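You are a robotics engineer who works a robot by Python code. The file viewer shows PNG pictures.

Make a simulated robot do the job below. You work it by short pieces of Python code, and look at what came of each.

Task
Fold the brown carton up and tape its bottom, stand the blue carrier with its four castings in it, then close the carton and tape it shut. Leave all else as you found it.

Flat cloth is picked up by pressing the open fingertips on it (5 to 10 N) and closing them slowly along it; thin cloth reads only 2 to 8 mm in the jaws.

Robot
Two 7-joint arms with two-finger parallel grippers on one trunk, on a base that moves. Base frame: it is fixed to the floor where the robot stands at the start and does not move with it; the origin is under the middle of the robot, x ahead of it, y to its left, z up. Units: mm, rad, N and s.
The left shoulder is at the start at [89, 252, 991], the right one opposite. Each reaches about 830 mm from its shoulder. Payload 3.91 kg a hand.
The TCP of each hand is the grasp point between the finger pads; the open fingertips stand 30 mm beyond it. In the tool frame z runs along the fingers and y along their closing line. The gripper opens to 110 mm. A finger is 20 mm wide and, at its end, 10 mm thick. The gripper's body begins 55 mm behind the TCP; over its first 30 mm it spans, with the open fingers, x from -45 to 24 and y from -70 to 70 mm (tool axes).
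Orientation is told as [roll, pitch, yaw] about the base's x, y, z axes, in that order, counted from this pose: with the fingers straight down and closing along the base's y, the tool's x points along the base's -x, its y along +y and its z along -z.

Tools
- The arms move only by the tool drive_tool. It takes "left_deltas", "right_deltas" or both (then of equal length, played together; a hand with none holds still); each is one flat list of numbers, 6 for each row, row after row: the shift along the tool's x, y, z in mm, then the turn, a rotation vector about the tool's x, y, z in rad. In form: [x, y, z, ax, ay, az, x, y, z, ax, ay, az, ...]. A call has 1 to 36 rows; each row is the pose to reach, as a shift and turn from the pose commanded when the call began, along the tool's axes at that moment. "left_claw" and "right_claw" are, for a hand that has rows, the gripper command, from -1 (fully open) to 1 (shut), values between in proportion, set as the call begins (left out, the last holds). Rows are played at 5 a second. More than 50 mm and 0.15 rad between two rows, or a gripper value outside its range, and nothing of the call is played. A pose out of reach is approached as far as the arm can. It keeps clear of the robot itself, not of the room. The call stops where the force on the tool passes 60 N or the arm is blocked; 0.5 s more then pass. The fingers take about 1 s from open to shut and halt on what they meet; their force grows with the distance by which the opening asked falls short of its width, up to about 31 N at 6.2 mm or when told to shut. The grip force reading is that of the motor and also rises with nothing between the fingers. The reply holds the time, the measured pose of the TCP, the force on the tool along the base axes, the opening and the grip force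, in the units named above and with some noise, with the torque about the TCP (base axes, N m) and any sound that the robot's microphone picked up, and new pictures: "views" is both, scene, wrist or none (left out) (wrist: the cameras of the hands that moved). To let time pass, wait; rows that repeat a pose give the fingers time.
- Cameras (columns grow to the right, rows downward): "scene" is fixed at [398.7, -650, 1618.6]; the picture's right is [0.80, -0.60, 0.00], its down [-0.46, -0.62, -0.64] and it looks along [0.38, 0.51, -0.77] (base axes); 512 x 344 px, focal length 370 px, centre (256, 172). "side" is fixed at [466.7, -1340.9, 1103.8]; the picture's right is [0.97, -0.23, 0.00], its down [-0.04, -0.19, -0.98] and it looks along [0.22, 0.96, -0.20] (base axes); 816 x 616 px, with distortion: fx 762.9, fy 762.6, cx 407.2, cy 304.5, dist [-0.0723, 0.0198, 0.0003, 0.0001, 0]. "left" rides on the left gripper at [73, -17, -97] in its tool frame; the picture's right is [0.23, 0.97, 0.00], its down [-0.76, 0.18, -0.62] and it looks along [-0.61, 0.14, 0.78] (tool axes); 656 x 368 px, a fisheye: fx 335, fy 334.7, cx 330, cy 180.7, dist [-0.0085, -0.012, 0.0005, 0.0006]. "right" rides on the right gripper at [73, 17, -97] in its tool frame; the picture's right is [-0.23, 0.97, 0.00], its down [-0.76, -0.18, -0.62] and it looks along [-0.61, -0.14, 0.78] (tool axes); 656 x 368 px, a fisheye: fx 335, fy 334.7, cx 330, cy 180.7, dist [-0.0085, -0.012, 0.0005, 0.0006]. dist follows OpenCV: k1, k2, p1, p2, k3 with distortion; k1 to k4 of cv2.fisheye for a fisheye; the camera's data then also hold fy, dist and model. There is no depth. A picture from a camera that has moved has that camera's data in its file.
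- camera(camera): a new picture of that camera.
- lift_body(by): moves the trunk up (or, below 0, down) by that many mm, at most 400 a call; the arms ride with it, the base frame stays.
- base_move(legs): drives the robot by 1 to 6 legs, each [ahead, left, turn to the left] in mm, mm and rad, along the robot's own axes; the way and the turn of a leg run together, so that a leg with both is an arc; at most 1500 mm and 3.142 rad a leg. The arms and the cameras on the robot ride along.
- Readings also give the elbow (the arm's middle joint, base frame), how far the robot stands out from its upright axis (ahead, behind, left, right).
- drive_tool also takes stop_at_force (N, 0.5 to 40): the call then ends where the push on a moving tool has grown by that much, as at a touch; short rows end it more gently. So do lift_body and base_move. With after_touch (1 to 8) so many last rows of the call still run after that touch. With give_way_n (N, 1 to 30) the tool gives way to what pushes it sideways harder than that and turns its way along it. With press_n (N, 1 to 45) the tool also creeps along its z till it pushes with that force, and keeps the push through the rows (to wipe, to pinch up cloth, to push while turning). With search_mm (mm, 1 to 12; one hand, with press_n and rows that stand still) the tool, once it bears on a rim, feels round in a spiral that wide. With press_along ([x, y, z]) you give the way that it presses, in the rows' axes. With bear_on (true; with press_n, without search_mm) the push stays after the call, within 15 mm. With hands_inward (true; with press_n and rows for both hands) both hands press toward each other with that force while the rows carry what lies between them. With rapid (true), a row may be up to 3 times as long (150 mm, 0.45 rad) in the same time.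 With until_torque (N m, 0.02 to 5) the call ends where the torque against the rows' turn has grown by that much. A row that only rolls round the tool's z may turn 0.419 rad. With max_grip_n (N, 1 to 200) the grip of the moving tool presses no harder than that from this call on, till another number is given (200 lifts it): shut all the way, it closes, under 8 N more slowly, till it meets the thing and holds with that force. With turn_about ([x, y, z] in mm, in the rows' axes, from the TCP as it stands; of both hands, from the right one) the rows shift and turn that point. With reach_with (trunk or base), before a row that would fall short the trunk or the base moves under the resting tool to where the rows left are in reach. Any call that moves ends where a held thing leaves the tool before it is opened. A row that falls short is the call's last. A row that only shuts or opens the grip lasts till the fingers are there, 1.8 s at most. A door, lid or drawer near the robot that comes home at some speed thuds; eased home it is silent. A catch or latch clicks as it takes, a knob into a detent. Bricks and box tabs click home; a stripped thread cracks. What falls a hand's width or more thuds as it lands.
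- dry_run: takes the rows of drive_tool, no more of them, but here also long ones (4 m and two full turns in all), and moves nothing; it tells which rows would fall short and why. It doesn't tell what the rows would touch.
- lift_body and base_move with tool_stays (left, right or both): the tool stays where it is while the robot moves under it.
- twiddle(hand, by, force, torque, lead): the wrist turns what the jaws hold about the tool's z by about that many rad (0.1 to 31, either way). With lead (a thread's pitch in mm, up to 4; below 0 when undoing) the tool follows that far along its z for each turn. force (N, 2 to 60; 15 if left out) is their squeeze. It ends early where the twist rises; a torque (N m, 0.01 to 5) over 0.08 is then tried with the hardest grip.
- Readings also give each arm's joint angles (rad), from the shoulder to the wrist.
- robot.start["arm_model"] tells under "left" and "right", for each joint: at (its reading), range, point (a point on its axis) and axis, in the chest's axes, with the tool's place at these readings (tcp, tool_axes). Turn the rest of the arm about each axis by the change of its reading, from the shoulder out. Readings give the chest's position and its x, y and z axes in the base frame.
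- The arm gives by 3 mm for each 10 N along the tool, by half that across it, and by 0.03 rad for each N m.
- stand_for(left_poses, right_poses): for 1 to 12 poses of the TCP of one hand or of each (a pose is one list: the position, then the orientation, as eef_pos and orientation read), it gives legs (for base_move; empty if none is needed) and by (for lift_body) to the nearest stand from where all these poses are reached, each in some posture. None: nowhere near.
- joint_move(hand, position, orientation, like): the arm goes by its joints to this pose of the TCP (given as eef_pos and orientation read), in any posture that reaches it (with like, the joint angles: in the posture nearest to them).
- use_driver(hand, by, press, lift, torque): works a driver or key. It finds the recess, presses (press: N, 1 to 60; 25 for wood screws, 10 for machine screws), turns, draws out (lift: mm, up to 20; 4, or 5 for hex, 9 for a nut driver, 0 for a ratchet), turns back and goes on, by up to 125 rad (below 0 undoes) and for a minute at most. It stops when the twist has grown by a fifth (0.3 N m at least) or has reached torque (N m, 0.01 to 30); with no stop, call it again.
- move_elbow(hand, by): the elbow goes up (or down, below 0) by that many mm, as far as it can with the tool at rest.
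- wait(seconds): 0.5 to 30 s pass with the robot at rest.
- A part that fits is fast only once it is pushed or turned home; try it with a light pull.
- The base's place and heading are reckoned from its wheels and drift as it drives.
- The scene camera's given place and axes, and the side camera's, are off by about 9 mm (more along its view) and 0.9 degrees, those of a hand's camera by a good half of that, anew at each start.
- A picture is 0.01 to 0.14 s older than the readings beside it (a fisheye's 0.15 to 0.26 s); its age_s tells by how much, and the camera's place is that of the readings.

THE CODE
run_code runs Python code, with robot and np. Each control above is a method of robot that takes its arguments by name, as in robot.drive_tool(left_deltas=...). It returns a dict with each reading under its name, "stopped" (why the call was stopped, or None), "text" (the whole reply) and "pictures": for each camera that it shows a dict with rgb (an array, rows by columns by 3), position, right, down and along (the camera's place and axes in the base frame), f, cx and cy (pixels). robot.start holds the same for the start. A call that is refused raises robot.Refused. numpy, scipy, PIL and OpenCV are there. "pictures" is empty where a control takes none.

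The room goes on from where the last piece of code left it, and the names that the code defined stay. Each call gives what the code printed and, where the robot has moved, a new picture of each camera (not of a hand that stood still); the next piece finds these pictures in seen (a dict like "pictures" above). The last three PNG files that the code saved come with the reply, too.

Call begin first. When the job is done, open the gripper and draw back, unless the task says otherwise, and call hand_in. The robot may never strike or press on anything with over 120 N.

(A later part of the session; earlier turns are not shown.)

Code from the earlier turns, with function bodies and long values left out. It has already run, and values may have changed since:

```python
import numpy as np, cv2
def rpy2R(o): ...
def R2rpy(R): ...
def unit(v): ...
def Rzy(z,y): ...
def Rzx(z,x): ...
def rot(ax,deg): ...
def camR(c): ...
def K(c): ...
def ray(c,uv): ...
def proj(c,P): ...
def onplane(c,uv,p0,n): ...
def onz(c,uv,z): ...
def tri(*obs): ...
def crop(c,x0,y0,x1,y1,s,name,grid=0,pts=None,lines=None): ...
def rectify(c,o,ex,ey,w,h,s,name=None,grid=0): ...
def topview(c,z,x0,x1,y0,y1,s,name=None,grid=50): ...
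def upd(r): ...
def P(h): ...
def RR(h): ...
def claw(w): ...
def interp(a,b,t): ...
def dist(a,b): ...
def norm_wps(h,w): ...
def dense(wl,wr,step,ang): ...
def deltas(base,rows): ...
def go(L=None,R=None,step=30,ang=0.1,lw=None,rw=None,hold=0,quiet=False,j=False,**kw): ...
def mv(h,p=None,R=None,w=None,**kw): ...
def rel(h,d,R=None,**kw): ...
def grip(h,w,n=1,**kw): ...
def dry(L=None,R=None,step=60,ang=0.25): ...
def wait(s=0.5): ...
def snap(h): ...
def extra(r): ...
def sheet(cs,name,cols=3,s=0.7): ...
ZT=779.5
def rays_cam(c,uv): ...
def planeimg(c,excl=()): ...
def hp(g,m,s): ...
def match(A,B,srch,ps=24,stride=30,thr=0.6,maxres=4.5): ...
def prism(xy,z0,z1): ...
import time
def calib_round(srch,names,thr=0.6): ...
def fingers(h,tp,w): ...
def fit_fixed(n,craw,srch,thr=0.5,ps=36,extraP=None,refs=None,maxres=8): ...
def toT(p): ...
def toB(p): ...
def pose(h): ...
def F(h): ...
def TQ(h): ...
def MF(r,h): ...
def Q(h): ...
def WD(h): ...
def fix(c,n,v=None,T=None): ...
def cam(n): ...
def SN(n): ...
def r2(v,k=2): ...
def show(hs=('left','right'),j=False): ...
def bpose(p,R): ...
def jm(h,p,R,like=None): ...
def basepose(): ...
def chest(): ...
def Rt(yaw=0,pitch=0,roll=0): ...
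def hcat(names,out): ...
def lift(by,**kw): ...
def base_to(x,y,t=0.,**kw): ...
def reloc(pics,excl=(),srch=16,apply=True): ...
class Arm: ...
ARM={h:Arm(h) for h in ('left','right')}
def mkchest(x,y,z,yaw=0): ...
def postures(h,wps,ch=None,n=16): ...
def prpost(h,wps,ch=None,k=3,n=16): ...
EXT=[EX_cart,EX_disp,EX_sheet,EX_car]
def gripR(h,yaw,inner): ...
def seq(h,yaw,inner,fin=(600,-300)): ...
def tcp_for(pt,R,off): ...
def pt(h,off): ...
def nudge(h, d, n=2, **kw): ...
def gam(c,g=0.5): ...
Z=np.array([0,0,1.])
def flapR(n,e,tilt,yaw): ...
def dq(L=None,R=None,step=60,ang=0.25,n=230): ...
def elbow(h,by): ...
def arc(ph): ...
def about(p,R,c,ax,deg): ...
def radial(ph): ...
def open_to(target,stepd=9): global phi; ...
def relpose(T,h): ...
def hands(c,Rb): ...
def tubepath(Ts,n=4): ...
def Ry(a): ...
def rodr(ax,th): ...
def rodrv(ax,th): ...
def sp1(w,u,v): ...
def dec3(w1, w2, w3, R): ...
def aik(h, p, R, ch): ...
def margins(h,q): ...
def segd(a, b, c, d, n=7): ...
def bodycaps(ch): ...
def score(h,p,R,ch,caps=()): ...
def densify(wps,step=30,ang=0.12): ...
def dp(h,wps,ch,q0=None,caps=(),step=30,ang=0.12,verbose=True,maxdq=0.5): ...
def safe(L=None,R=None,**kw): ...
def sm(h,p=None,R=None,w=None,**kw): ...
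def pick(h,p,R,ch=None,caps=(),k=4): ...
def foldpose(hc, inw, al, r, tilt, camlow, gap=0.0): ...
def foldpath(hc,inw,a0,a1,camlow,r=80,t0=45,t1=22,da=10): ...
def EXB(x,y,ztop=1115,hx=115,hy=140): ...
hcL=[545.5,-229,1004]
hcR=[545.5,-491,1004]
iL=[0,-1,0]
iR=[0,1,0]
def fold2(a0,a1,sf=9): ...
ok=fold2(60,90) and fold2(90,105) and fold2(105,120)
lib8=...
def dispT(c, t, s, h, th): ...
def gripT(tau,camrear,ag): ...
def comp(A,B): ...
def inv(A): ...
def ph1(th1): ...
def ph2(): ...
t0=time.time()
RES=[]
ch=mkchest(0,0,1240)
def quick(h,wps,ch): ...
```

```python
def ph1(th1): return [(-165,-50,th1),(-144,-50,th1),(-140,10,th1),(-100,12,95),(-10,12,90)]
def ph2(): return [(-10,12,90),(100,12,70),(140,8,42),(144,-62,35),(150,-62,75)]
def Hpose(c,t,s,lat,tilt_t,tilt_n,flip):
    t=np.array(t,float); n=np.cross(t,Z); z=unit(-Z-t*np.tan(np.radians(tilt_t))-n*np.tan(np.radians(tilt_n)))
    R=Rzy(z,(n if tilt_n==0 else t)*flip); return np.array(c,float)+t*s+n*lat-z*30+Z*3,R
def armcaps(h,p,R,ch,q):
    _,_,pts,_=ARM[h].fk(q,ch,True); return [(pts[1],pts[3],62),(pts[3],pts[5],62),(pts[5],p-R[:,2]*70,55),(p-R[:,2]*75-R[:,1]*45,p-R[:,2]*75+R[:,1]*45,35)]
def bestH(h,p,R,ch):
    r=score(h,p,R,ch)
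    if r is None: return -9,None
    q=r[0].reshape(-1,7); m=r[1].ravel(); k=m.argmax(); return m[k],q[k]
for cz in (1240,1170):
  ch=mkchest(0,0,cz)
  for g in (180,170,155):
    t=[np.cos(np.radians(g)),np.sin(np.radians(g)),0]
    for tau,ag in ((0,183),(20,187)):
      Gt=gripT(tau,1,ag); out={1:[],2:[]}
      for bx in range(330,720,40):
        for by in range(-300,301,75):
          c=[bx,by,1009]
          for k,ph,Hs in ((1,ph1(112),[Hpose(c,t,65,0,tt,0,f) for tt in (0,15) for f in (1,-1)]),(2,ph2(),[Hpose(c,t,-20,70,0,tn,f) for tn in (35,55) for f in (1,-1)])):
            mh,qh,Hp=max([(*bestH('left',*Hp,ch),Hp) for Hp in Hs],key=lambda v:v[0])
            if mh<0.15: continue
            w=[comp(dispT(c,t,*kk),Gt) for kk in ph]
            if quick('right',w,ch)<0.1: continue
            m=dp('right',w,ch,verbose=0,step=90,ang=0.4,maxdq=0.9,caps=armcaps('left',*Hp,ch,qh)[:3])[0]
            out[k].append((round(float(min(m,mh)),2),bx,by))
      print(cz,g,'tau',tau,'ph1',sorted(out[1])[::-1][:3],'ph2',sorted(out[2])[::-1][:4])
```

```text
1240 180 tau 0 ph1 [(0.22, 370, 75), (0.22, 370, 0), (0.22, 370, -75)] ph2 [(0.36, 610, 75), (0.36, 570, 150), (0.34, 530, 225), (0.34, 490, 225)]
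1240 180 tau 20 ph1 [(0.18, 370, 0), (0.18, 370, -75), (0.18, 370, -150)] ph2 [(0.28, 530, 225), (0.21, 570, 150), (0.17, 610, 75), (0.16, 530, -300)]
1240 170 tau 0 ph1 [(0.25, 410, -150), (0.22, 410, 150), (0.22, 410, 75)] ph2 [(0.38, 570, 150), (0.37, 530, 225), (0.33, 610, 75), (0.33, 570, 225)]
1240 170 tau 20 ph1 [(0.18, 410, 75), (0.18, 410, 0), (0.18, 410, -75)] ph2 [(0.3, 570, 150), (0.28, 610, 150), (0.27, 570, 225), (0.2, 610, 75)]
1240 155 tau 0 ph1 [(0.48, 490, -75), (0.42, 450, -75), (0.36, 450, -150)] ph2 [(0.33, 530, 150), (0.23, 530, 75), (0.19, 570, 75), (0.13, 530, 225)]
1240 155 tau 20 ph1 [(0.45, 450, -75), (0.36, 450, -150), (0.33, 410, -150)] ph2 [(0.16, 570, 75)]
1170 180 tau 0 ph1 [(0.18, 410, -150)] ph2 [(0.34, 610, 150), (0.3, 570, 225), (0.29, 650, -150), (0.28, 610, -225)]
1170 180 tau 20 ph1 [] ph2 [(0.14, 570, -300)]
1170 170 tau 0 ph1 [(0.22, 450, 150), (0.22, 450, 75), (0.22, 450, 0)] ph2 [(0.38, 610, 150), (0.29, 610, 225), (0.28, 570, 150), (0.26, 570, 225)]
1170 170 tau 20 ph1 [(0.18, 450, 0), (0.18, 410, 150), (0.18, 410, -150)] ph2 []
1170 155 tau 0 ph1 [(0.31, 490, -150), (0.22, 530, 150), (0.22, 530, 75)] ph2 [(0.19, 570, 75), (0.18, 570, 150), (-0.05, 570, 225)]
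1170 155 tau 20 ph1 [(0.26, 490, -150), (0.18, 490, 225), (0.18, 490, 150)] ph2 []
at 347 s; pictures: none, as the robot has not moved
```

```python
s=cam('scene'); topview(s,1112,400,700,-520,-190,2.5,'a.png',20)
base_to(135,-335,0); wait(0.5)
reloc([cam('left'),cam('right')],EXB(545,-360))
B0=(np.array([545,-360,0.]),np.eye(3)); B1=(np.array([595,-355,4.]),rot([0,0,1],70))
gl=(np.array([106.5,25,1085.]),Rzy([0,-0.17,-1],[1,0,0])); gr=(np.array([-106.5,-25,1085.]),Rzy([0,0.17,-1],[-1,0,0]))
def boxpath(g,A,B,n=6): return [comp(interp(A,B,k/n),g) for k in range(n+1)]
up=lambda T,d:(T[0]+[0,0,d],T[1])
wl=boxpath(gl,B0,B1); wr=boxpath(gr,B0,B1)
dp('left',[pose('left'),up(wl[0],75)]+wl[::3],chest(),q0=Q('left'),verbose=2); dp('right',[pose('right'),up(wr[0],75)]+wr[::3],chest(),q0=Q('right'),verbose=2)
show()
print(dq(L=[up(wl[0],75)]+wl,R=[up(wr[0],75)]+wr,n=400))
```

```text
base [133.804, -334.83, -0.002] out [572.0, 280.0, 536.0, 557.0]
reloc n 287 inl 1.0 shift [-0.5 -0.3] yaw deg -0.12 at [ 942.7 -326.2] spread [ 95.5 189.8]
left margin 0.59
     [2.18, 0.77, -1.84, 1.59, 2.25, -1.17, -0.9] [ 414.  130. 1309.]
     [2.19, 0.2, -1.75, 1.3, 2.02, -1.41, -0.5] [ 481.  -46. 1339.]
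     [2.09, 0.21, -1.82, 1.37, 1.93, -1.29, -0.47] [ 491.  -42. 1305.]
     [2.1, 0.4, -1.8, 1.6, 1.78, -1.28, 0.21] [ 477.   19. 1306.]
     [2.19, 0.48, -1.87, 1.82, 1.71, -1.27, 0.96] [ 461.   45. 1328.]
right margin 0.08
     [2.05, 0.88, -1.64, 1.57, 2.15, -1.32, -0.91] [ 394. -824. 1276.]
     [2.66, 0.44, -1.99, 2.21, 2.22, -1.0, -0.11] [ 385. -703. 1451.]
     [2.66, 0.31, -2.21, 2.28, 2.1, -0.72, -0.06] [ 399. -663. 1455.]
     [2.39, 0.57, -2.06, 2.1, 2.05, -1.1, -0.89] [ 423. -743. 1373.]
     [2.11, 0.56, -1.8, 1.73, 1.96, -1.48, -1.69] [ 453. -738. 1304.]
L p [ 651.9 -166.2 1149. ] z [-0.01, -0.54, -0.84] y [1.0, -0.01, 0.0] F [-0.6  0.1 -0.1] T [0.01, 0.02, -0.01] w 70.3 g 0.1
R p [ 648.  -551.5 1150.5] z [-0.0, 0.54, -0.84] y [-1.0, 0.0, 0.01] F [-0.  -0.2  0. ] T [0.02, 0.03, 0.02] w 70.2 g 0.0
[13 rows] every row is in reach
at 350 s; pictures: scene, right, left, side, a.png
```

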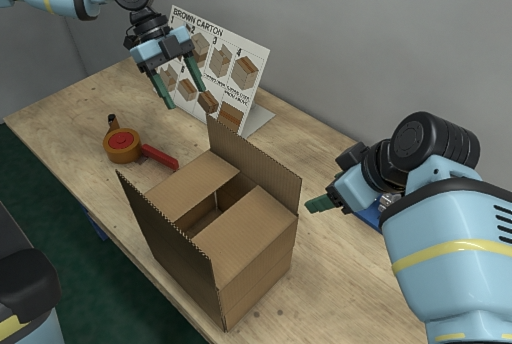

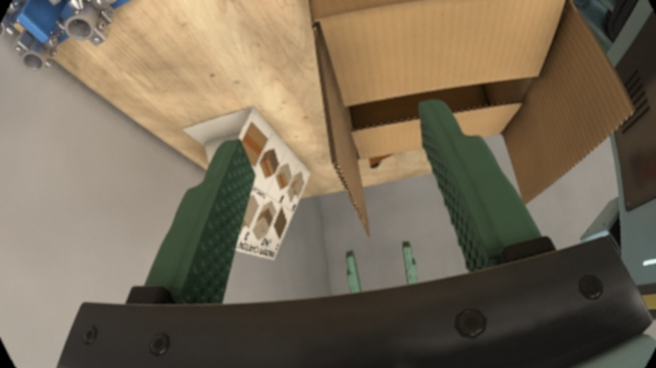

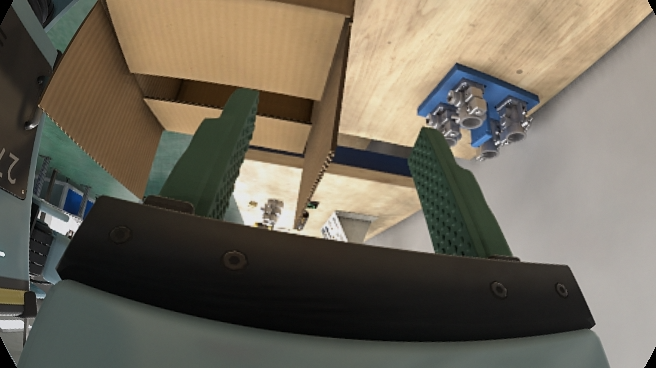

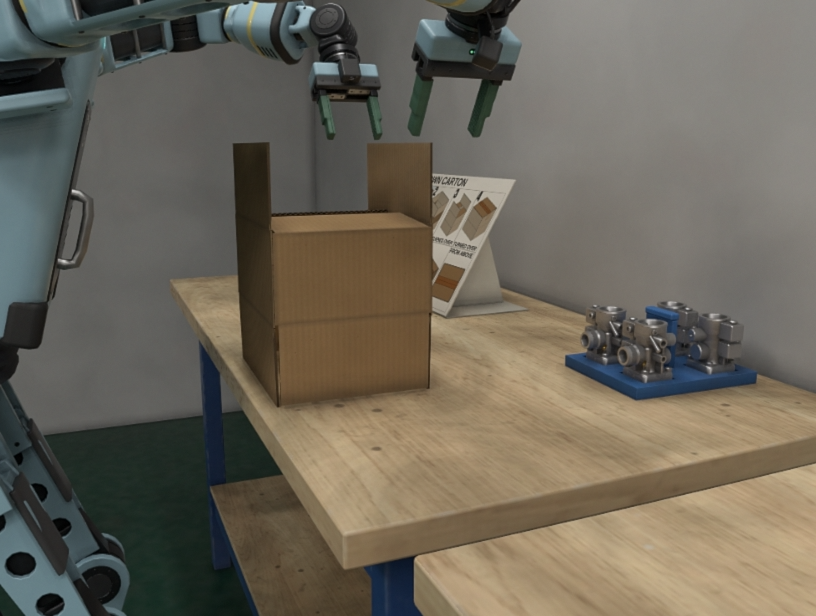

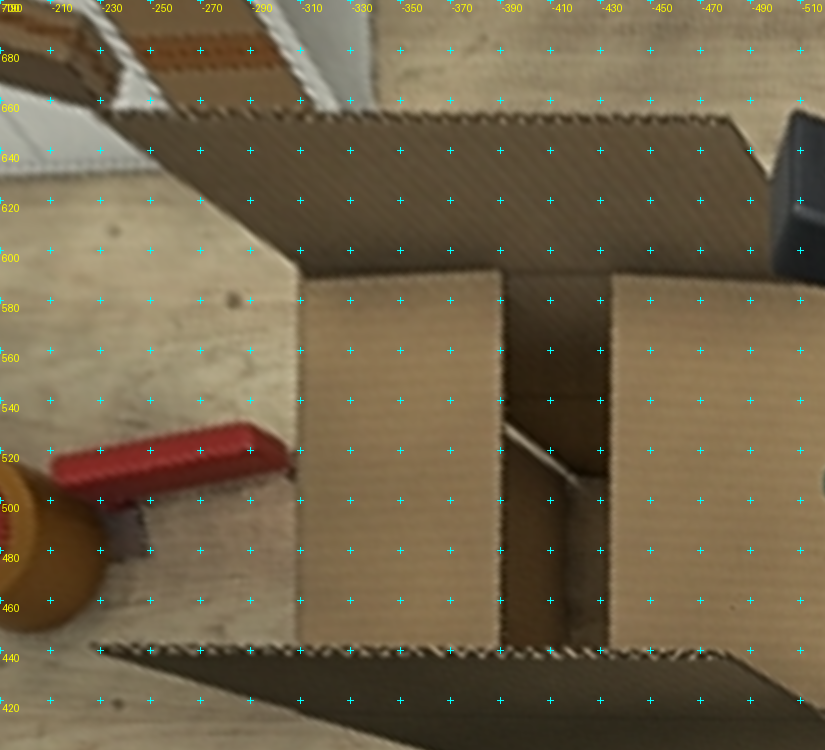

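```python
B0=(np.array([546.3,-355,0.]),rot([0,0,1],0.6)); B0u=up(B0,6); B1=(np.array([595,-355,6.]),rot([0,0,1],70))
l0,r0=comp(B0,gl),comp(B0,gr)
safe(L=[up(l0,75)],R=[up(r0,75)],lw=40,rw=40,quiet=True)
safe(L=[up(l0,72)],R=[up(r0,72)],quiet=True)
r=safe(L=[l0],R=[r0],step=8,stop_at_force=4)
if r and not r['stopped']:
    go(L=[pose('left')],R=[pose('right')],lw=0,rw=0,hold=4)
    wl=[comp(B0u,gl)]+boxpath(gl,B0u,B1,8)[1:]; wr=[comp(B0u,gr)]+boxpath(gr,B0u,B1,8)[1:]
    r=safe(L=wl,R=wr,step=10,ang=0.06,stop_at_force=12)
    r=go(L=[up(pose('left'),-6)],R=[up(pose('right'),-6)],step=1.5,stop_at_force=3)
```

```text
L p [ 653.6 -328.6 1084.3] z [0.0, -0.17, -0.99] y [1.0, 0.01, 0.0] F [ 0.2 -0.6 -1.2] T [-0.02, 0.01, -0.02] w 40.1 g 0.1
R p [ 441.3 -382.1 1085.5] z [-0.01, 0.16, -0.99] y [-1.0, -0.02, 0.0] F [ 0.5 -0.2 -1. ] T [-0.01, 0.01, 0.0] w 40.2 g 0.1
L p [ 653.8 -328.6 1084.3] z [0.01, -0.17, -0.99] y [1.0, 0.01, 0.0] F [ 1.  -0.7  1. ] T [0.04, -0.02, 0.03] w 3.1 g 30.8
R p [ 441.3 -382.1 1085.5] z [-0.01, 0.16, -0.99] y [-1.0, -0.02, 0.01] F [-0.4  0.2  1.2] T [-0.02, 0.03, 0.0] w 2.9 g 31.3
L p [ 606.9 -246.2 1089.5] z [0.16, -0.05, -0.99] y [0.35, 0.94, 0.01] F [ 0.9  2.7 -0.7] T [0.17, -0.04, 0.04] w 3.1 g 30.9
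R p [ 579.8 -463.3 1090.5] z [-0.15, 0.06, -0.99] y [-0.35, -0.94, -0.0] F [-0.2 -2.1 -1.2] T [-0.18, -0.0, 0.1] w 2.9 g 31.3
L p [ 607.8 -246.4 1085.3] z [0.16, -0.05, -0.99] y [0.35, 0.94, 0.01] F [0.7 2.1 0.2] T [0.12, -0.01, -0.04] w 3.1 g 30.6
R p [ 582.6 -463.6 1085.5] z [-0.15, 0.06, -0.99] y [-0.35, -0.94, 0.0] F [ 0.8 -2.5  2.1] T [-0.16, 0.07, 0.08] w 2.9 g 30.6
at 367 s; pictures: scene, right, left, side
```

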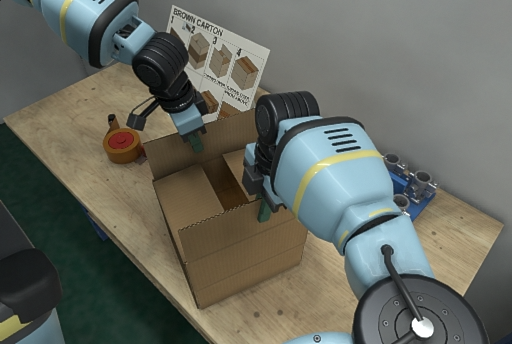

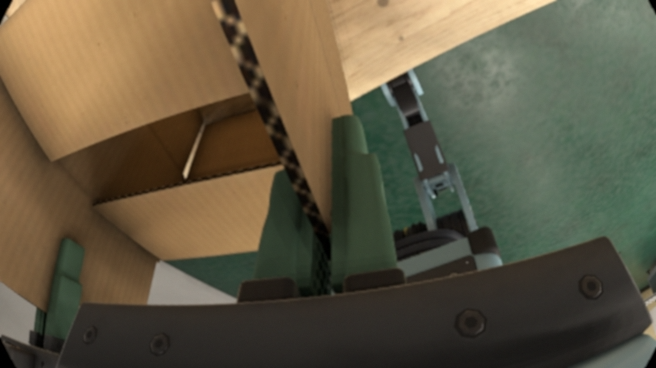

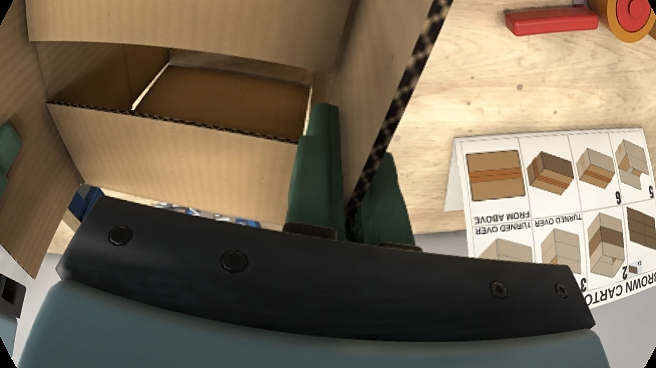

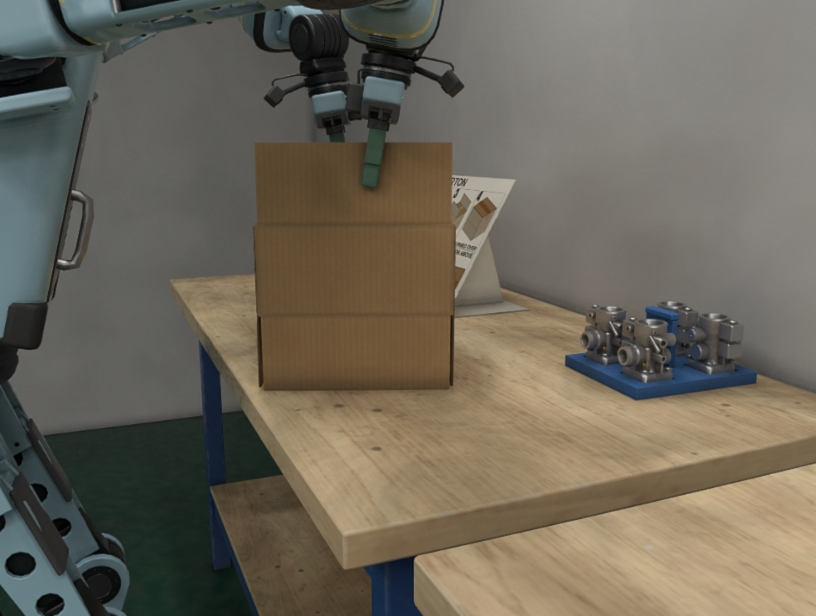

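```python
go(L=[pose('left')],R=[pose('right')],lw=30,rw=30,hold=3,quiet=True)
safe(L=[up(pose('left'),75)],R=[up(pose('right'),75)],step=15,quiet=True)
tT=np.array([np.cos(np.radians(160)),np.sin(np.radians(160)),0]); nB=np.cross(tT,Z); cB=np.array([595,-355,1008.5])
hcL=cB+nB*106.5-Z*1.5; hcR=cB-nB*106.5-Z*1.5; iL=-nB; iR=nB
a=foldpose(hcL,iL,0,78,45,1,gap=60); b=foldpose(hcR,iR,0,78,45,1,gap=60)
r=safe(L=[up(a,70),a],R=[up(b,70),b],lw=80,rw=80,j=True)
wait(0.5); s=cam('scene'); d=cam('side')
def boxlines(c,t,z0,z1,hl=131,hw=106.5):
    n=np.cross(t,Z); cs=[np.r_[c[:2],0]+t*a*hl+n*b*hw for a,b in ((1,1),(1,-1),(-1,-1),(-1,1))]; L=[]
    for i in range(4): L+=[(cs[i]+Z*z0,cs[(i+1)%4]+Z*z0),(cs[i]+Z*z1,cs[(i+1)%4]+Z*z1),(cs[i]+Z*z0,cs[i]+Z*z1)]
    return L
Lb=boxlines(cB,tT,1007,1112)+boxlines(cB,tT,ZT,885)
crop(s,125,90,325,320,4,'t1.png',lines=Lb); crop(d,240,130,470,400,3.4,'t2.png',lines=Lb); hcat(['t1.png','t2.png'],'a.png')
```

```text
L p [ 664.6 -171.2 1103.8] z [-0.24, -0.67, -0.71] y [0.94, -0.34, 0.01] F [ 0.1 -0.3  0.8] T [0.03, 0.02, -0.02] w 80.2 g 0.0 q [1.88, 0.7, -1.64, 1.32, 2.39, -1.36, -1.4] el [ 438.5  107.3 1244.9]
R p [ 526.3 -538.6 1106.9] z [0.24, 0.67, -0.7] y [-0.94, 0.34, -0.0] F [ 0.9  0.3 -0.4] T [-0.03, 0.02, 0.02] w 80.2 g 0.1 q [1.96, 1.31, -1.68, 2.26, 1.87, -0.8, -0.38] el [ 280.5 -899.5 1242.7]
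at 375 s; pictures: scene, right, left, side, a.png
```

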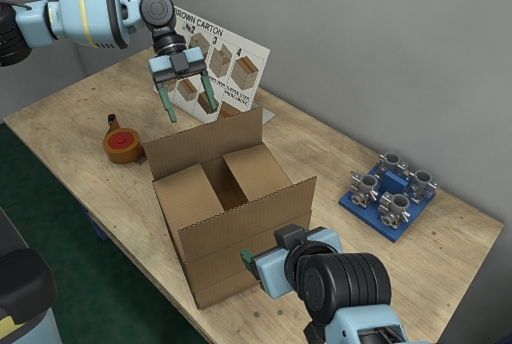

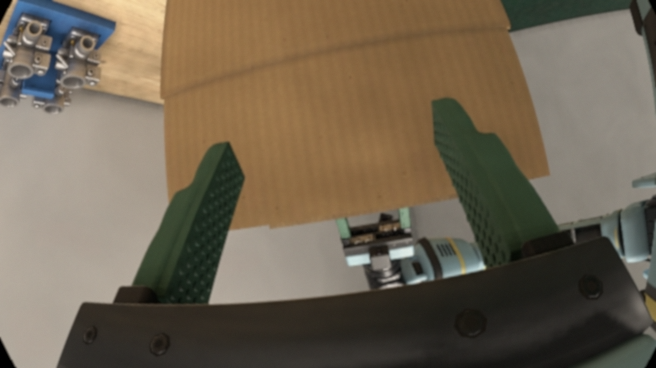

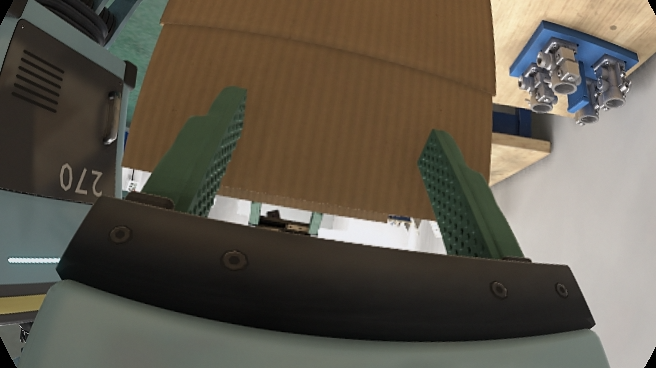

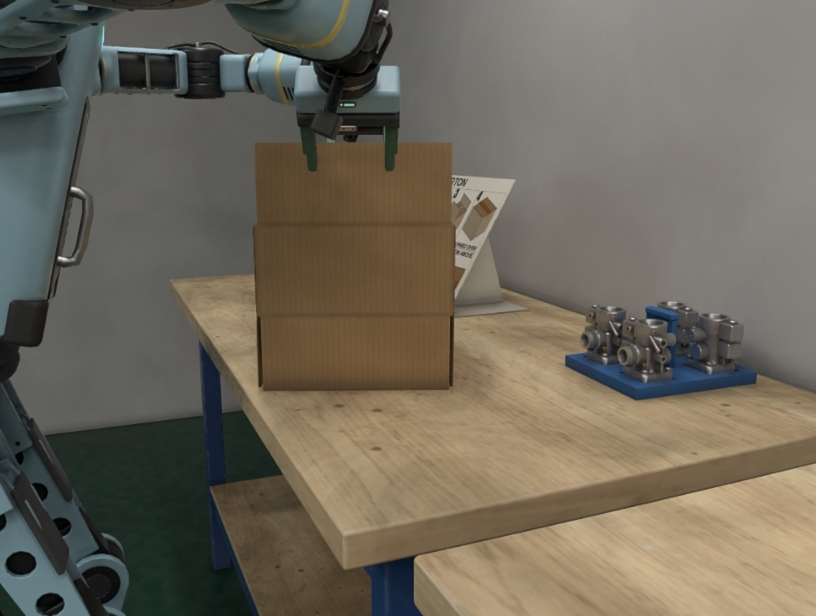

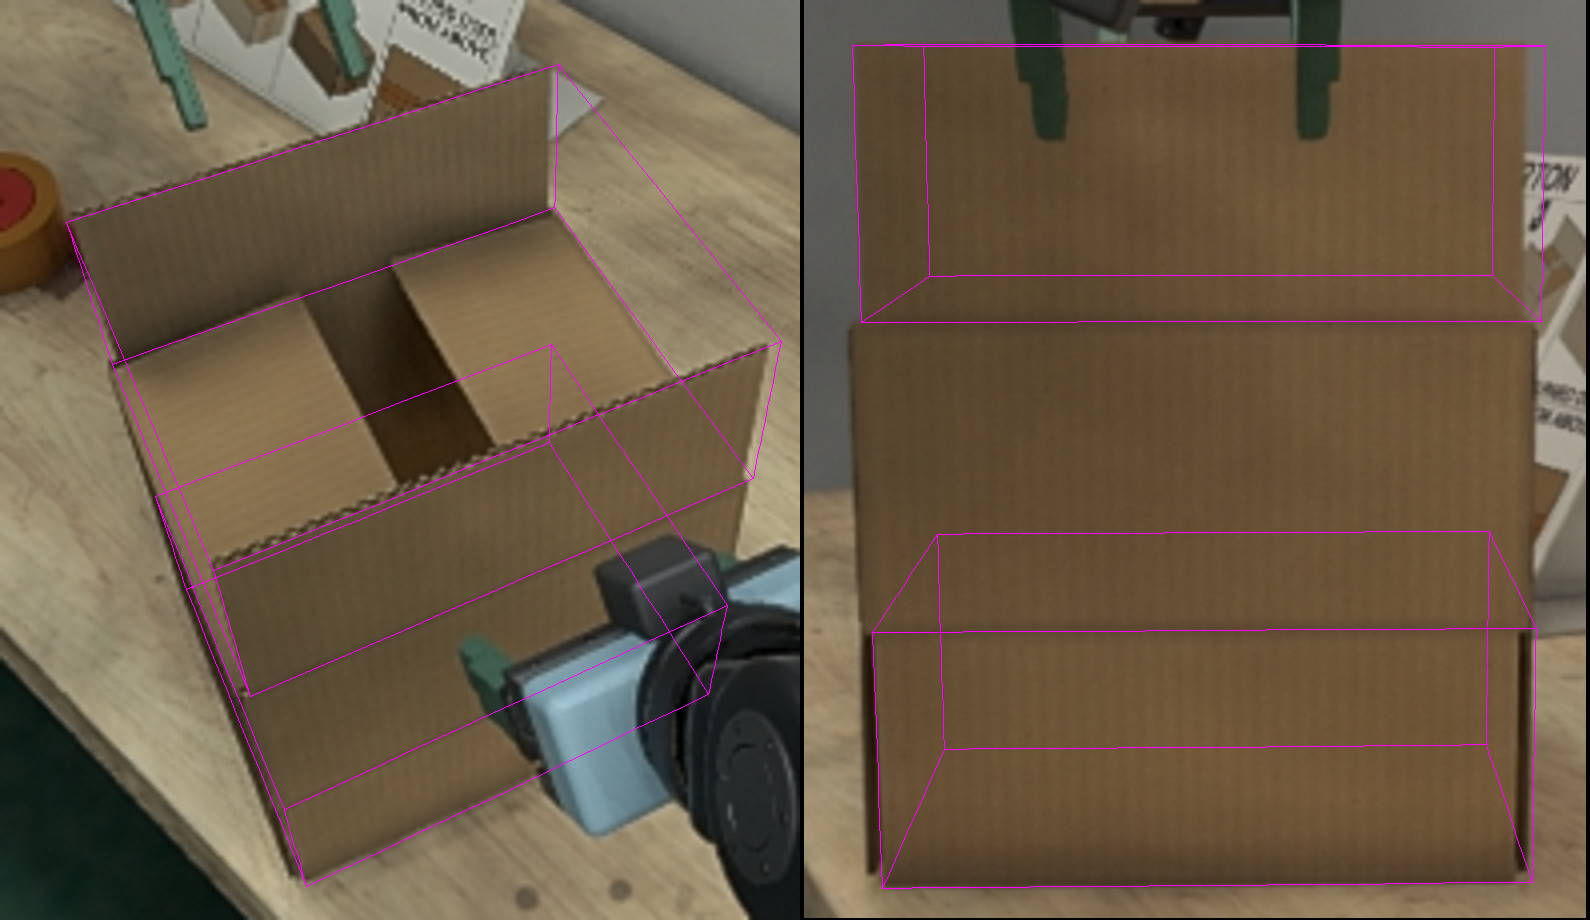

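```python
cB=cB+tT*3+nB*1; hcL=cB+nB*106.5-Z*1.5; hcR=cB-nB*106.5-Z*1.5
def fold2(a0,a1,sf=9,t1=25,r=80):
    r=go(L=foldpath(hcL,iL,a0,a1,1,da=5,t1=t1,r=r),R=foldpath(hcR,iR,a0,a1,1,da=5,t1=t1,r=r),step=8,stop_at_force=sf,quiet=True); rr=wait(0.6); print(a1,'L',MF(rr,'left'),'R',MF(rr,'right')); return not r['stopped']
t=dq(L=[foldpose(hcL,iL,0,76,45,1,gap=8)]+foldpath(hcL,iL,0,90,1,t1=30,r=76),R=[foldpose(hcR,iR,0,76,45,1,gap=8)]+foldpath(hcR,iR,0,90,1,t1=30,r=76)); print(t)
if 'every' in t:
    safe(L=foldpose(hcL,iL,0,76,45,1,gap=10),R=foldpose(hcR,iR,0,76,45,1,gap=10),quiet=True,hold=1)
    all(fold2(a,b,sf=10,t1=30,r=76) for a,b in ((0,15),(15,45),(45,70),(70,84),(84,89)))
show()
```

```text
[11 rows] every row is in reach
15 L [ 1.2  4.5 -0.7] R [-1.5 -4.1 -1.2]
  >> stopped in row 4 (right hand): the force on the tool changed by as much as was asked; the commanded pose now lies on the row's line, as far along as the tool got
45 L [ 1.2  5.4 -0.2] R [-1.3 -5.3 -0.6]
L p [ 627.9 -254.1 1102.2] z [-0.23, -0.62, -0.75] y [0.94, -0.34, 0.0] F [ 0.5  5.5 -0.2] T [0.12, -0.04, -0.16] w 80.0 g 0.7
R p [ 557.3 -452.1 1103.7] z [0.23, 0.62, -0.75] y [-0.94, 0.34, -0.0] F [-0.8 -5.8 -1.1] T [-0.12, -0.0, 0.08] w 80.2 g 0.0
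at 381 s; pictures: scene, right, left, side
```

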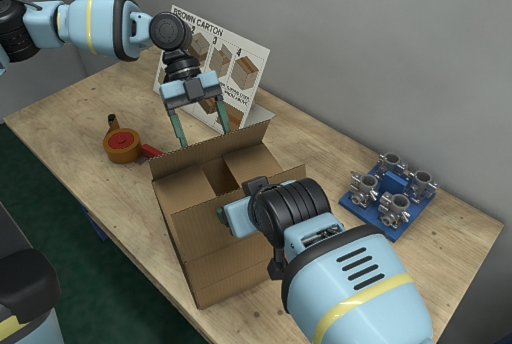

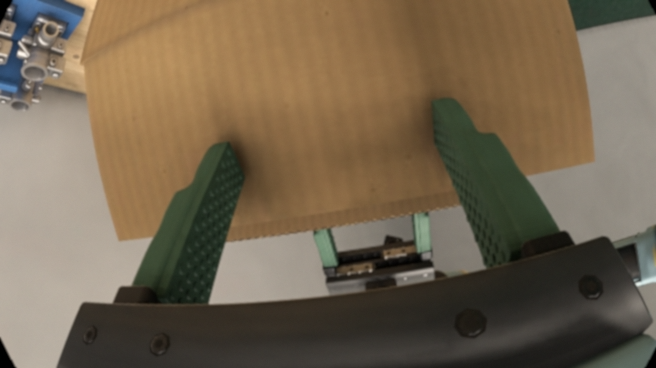

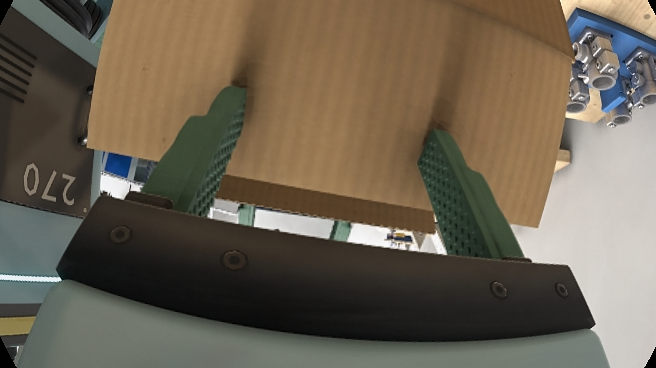

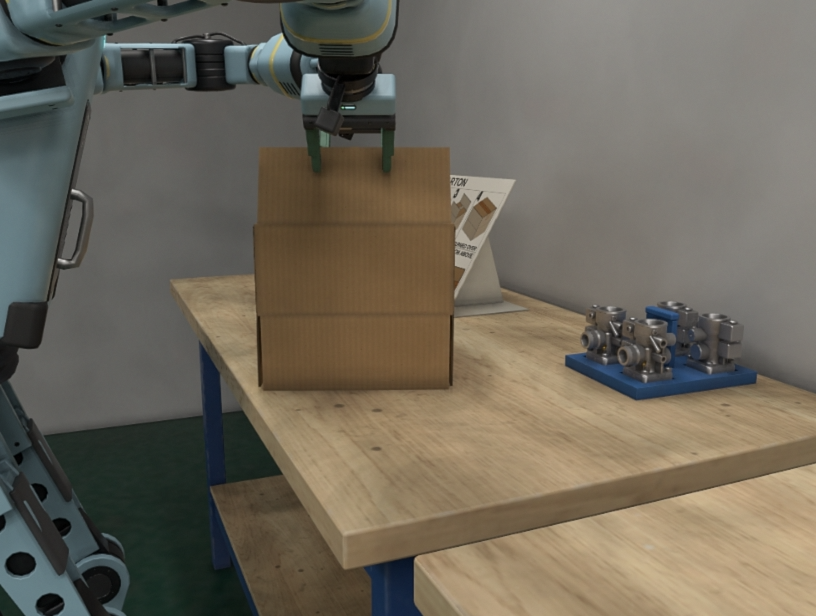

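```python
all(fold2(a,b,sf=15,t1=30,r=76) for a,b in ((27,35),(35,50),(50,70),(70,84),(84,89)))
show()
```

```text
>> stopped in row 4 (right hand): the force on the tool changed by as much as was asked; the commanded pose now lies on the row's line, as far along as the tool got
35 L [0.9 5.2 1.5] R [-0.6 -5.5  0.5]
L p [ 629.2 -255.2 1100.6] z [-0.23, -0.61, -0.76] y [0.94, -0.35, 0.0] F [1.4 4.1 1.1] T [0.07, -0.02, -0.14] w 79.9 g 0.0
R p [ 558.1 -447.9 1101.8] z [0.23, 0.61, -0.76] y [-0.94, 0.35, -0.0] F [-0.6 -5.8  0.3] T [-0.07, -0.02, -0.05] w 80.2 g 0.0
at 383 s; pictures: scene, right, side
```

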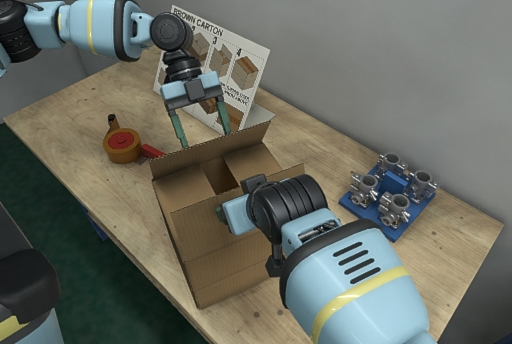

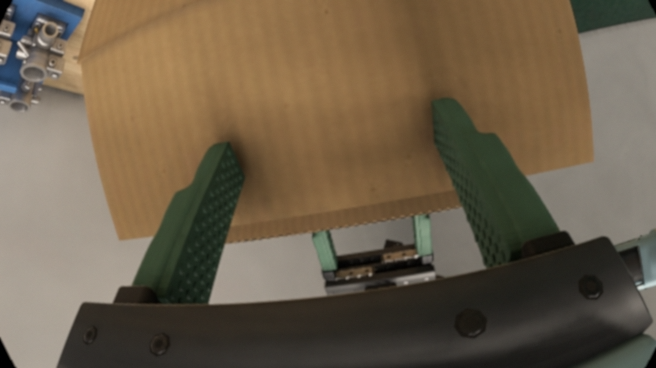

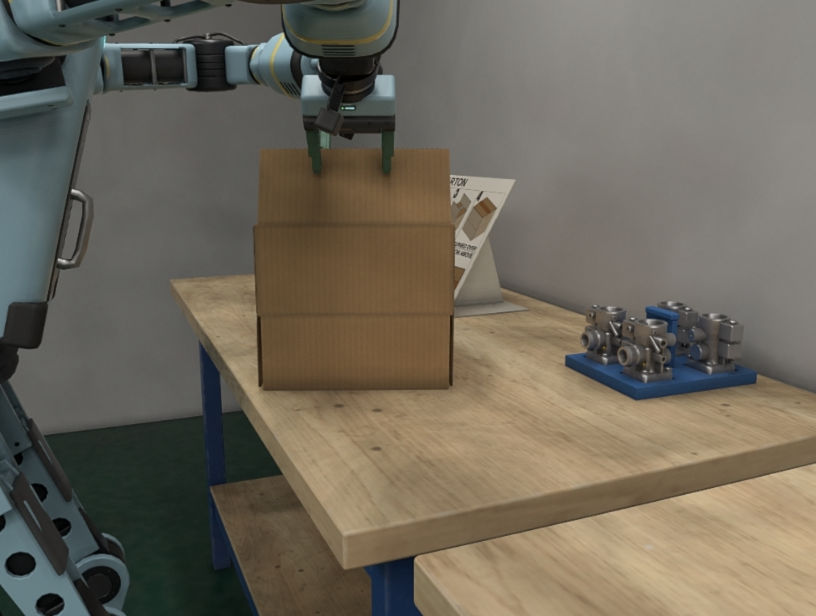

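```python
s0=cam('scene')
go(L=foldpath(hcL,iL,26,0,1,da=6,t1=30,r=76)+[foldpose(hcL,iL,0,76,45,1,gap=40)],R=foldpath(hcR,iR,26,0,1,da=6,t1=30,r=76)+[foldpose(hcR,iR,0,76,45,1,gap=40)],step=10,quiet=True)
a=foldpose(hcL,iL,0,78,45,1,gap=70); b=foldpose(hcR,iR,0,78,45,1,gap=120)
safe(L=[a,up(a,90)],R=[b,up(b,20)],quiet=True)
wait(0.5); s=cam('scene')
crop(s0,140,100,325,260,4,'t1.png'); crop(s,140,100,325,260,4,'t2.png'); hcat(['t1.png','t2.png'],'a.png')
```

```text
at 387 s; pictures: scene, right, left, side, a.png
```

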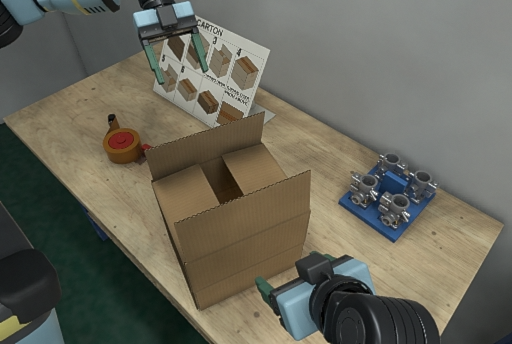

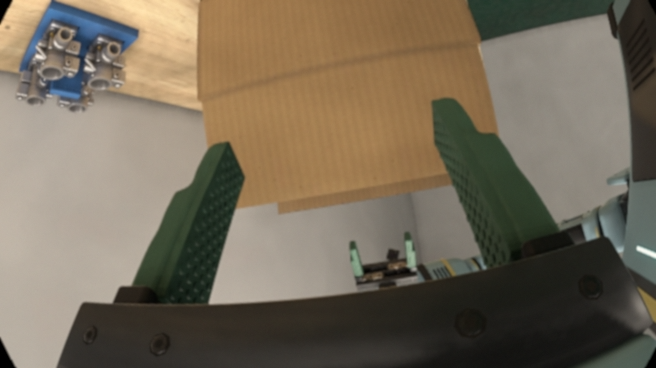

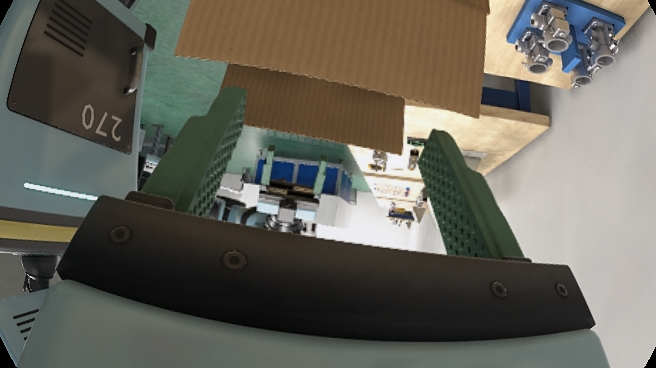

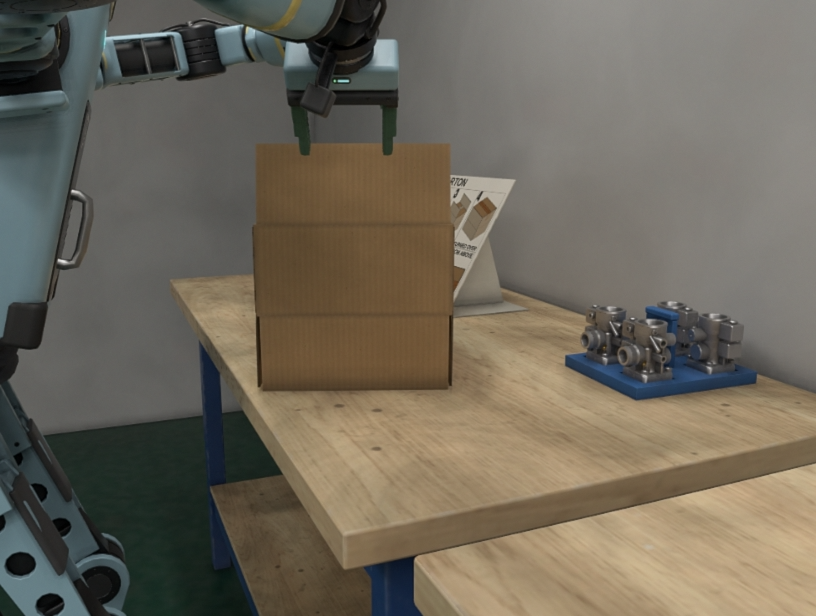

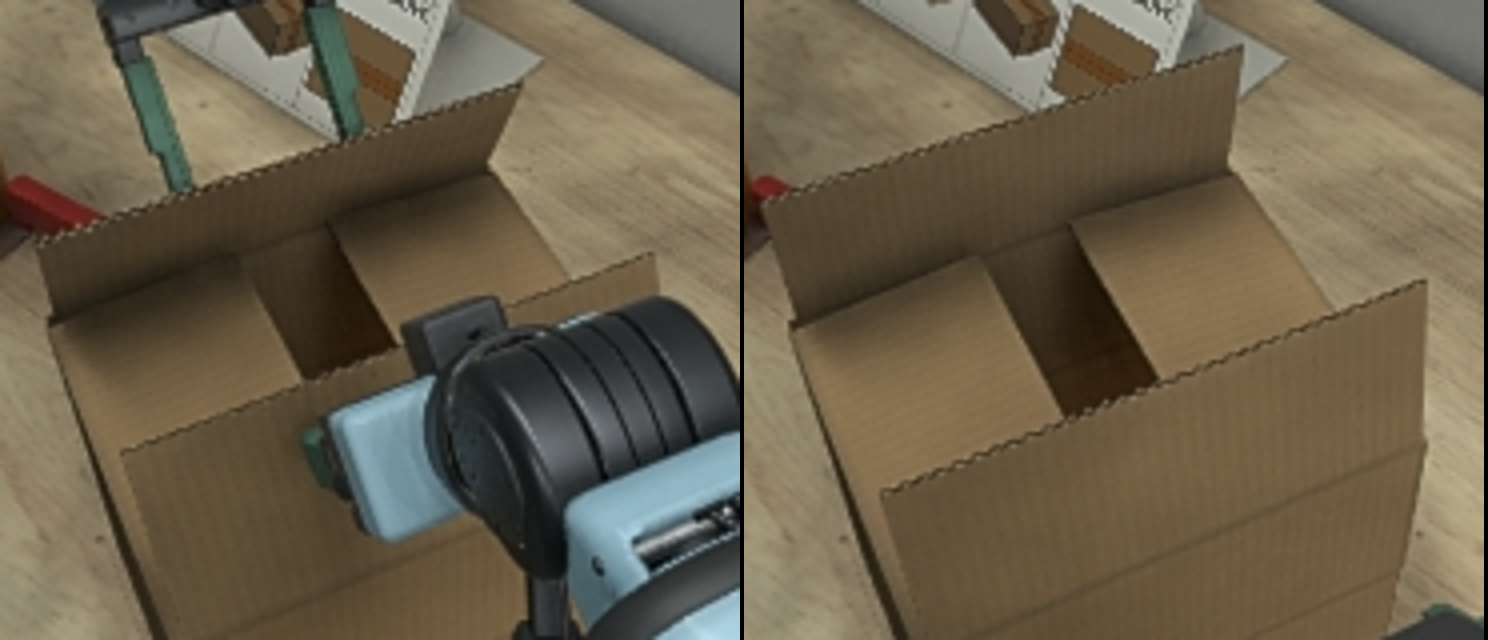

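```python
Rv=Rzx([0,0,-1],nB); pc=cB-nB*20
r=sm('left',[(np.r_[pc[:2],1190],Rv),(np.r_[pc[:2],1060],Rv)],w=110,j=True)
if r:
    for zt in (1000,980,965,955):
        r=mv('left',np.r_[pc[:2],zt+30],Rv,step=5,stop_at_force=18,quiet=True); rr=wait(0.5); print(P('left')[2]-30,MF(rr,'left'),WD('left'))
        if r['stopped']: break
    for zt in (975,990,1000,1006,1012,1020):
        r=mv('left',np.r_[pc[:2],zt+30],Rv,step=8,quiet=True); rr=wait(0.8); print(P('left')[2]-30,MF(rr,'left'))
```

```text
L p [ 588.4 -372.4 1062.6] z [0.0, -0.0, -1.0] y [0.94, -0.34, 0.0] F [0.1 0.3 0. ] T [0.04, -0.01, 0.01] w 109.8 g 0.0 q [2.17, 0.05, -1.94, 1.48, 1.96, -1.27, -0.61] el [ 483.8  -89.2 1330.8]
998.8999999999999 [ 0.4 -0.5  2.6] 109.8
980.9999999999998 [-0.3 -0.8  5.2] 109.8
964.7999999999997 [-0.3 -0.3  8. ] 109.8
956.8999999999997 [ 0.3 -0.6  7.5] 109.8
972.0999999999998 [ 0.7 -0.   2.1]
990.6999999999998 [0.1 0.6 0.8]
998.1999999999998 [ 0.5 -0.4  0.5]
1006.2999999999997 [-0.3  0.1 -0.1]
1012.4999999999998 [-0.1 -0.3 -0.5]
1018.9999999999998 [-0.1  0.2  0.2]
at 407 s; pictures: scene, left, side
```

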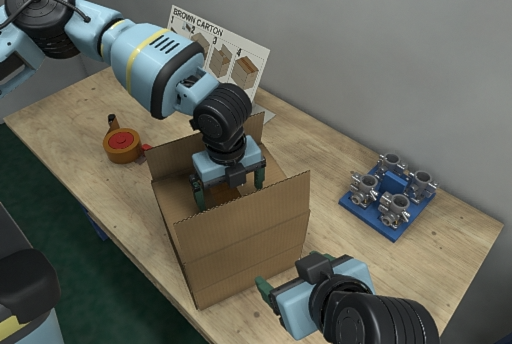

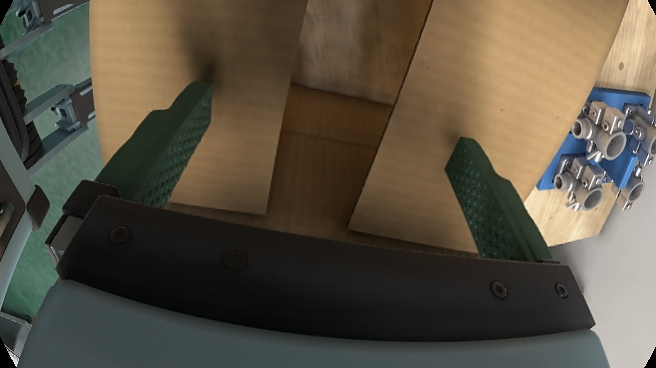

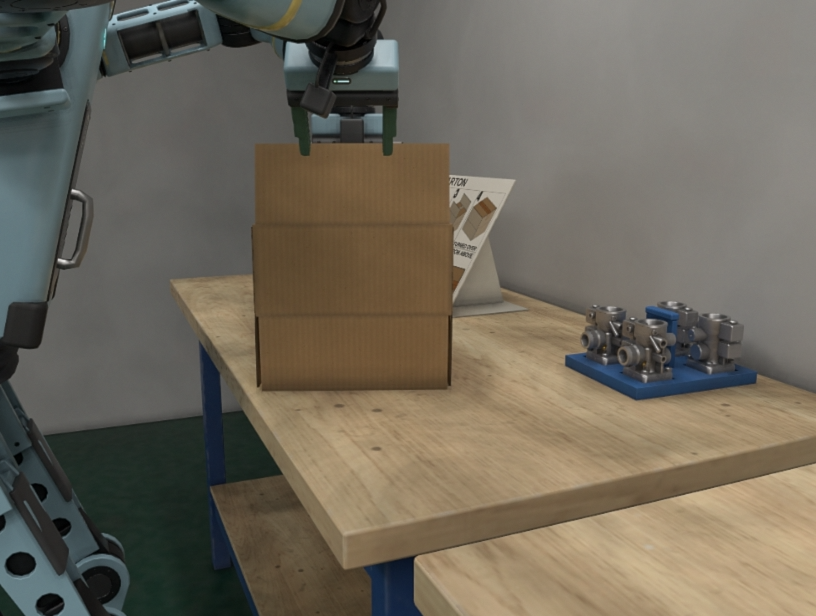

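```python
c1=cam('left')
sm('left',[(np.r_[pc[:2],1185],Rv)],step=15,quiet=True); wait(0.5); c2=cam('left')
a=foldpose(hcL,iL,0,78,45,1,gap=60); sm('left',[up(a,80),a],w=80,quiet=True); wait(0.5); s=cam('scene')
crop(s,140,100,325,260,6,'a.png',lines=boxlines(cB,tT,1005.5,1005.5,hl=130,hw=103.5)+boxlines(cB,tT,1005.5,1005.5,hl=26,hw=103.5))
```

```text
at 413 s; pictures: scene, left, side, a.png
```

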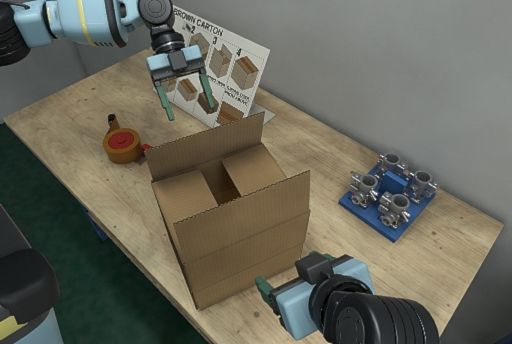

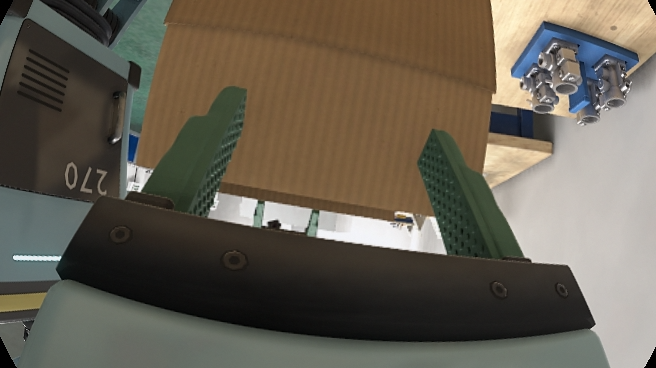

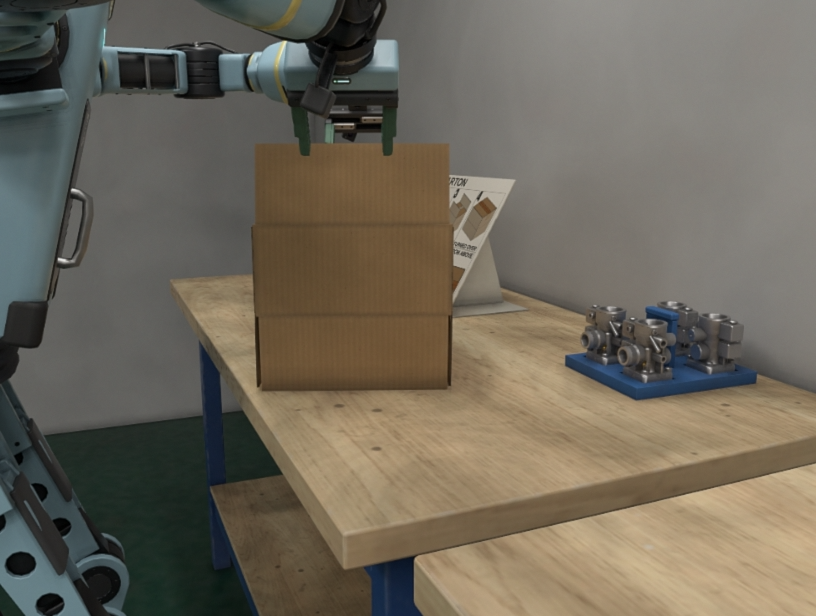

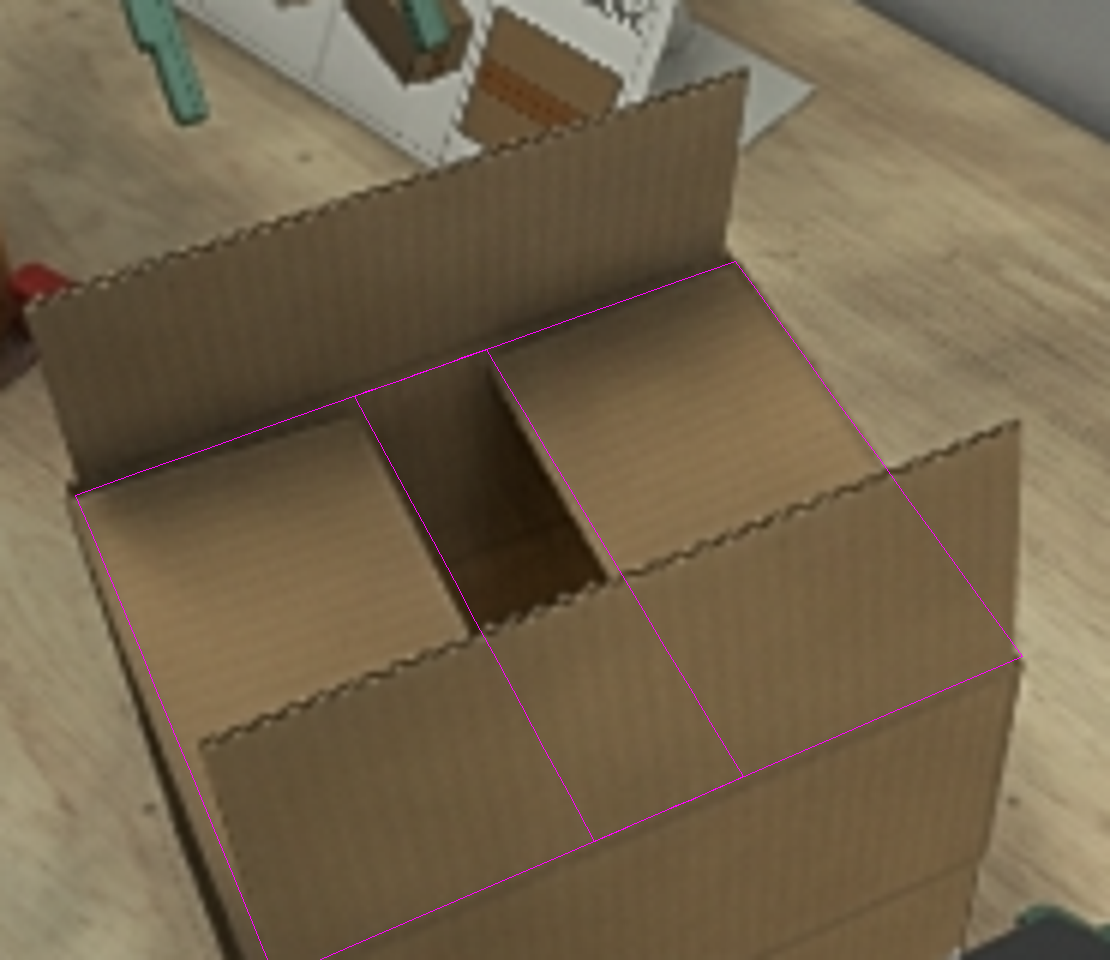

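```python
cB=cB+tT*1.5; hcL=cB+nB*106.5-Z*1.5; hcR=cB-nB*106.5-Z*1.5
safe(L=foldpose(hcL,iL,0,76,45,1,gap=30),R=foldpose(hcR,iR,0,76,45,1,gap=30),quiet=True)
safe(L=foldpose(hcL,iL,0,76,45,1,gap=4),R=foldpose(hcR,iR,0,76,45,1,gap=4),quiet=True,hold=1)
all(fold2(a,b,sf=12,t1=30,r=76) for a,b in ((0,20),(20,45),(45,70),(70,84),(84,89)))
show()
```

```text
20 L [1.4 2.4 0. ] R [-1.4 -2.6 -0.4]
45 L [2.2 4.7 1.2] R [-2.2 -4.4  1.2]
70 L [0.8 3.4 3.4] R [-1.7 -2.8  3.3]
84 L [1.7 1.8 3.5] R [-0.3 -3.2  4. ]
89 L [0.1 1.  4.1] R [-0.7 -1.3  4.2]
L p [ 606.9 -308.3 1040.7] z [-0.19, -0.51, -0.84] y [0.94, -0.34, -0.0] F [0.5 1.1 3.4] T [-0.04, -0.04, -0.01] w 80.0 g 0.1
R p [ 576.5 -395.2 1039.7] z [0.18, 0.51, -0.84] y [-0.94, 0.34, 0.0] F [-0.8 -1.4  4.1] T [0.02, -0.04, 0.0] w 80.5 g 0.0
at 427 s; pictures: scene, right, left, side
```

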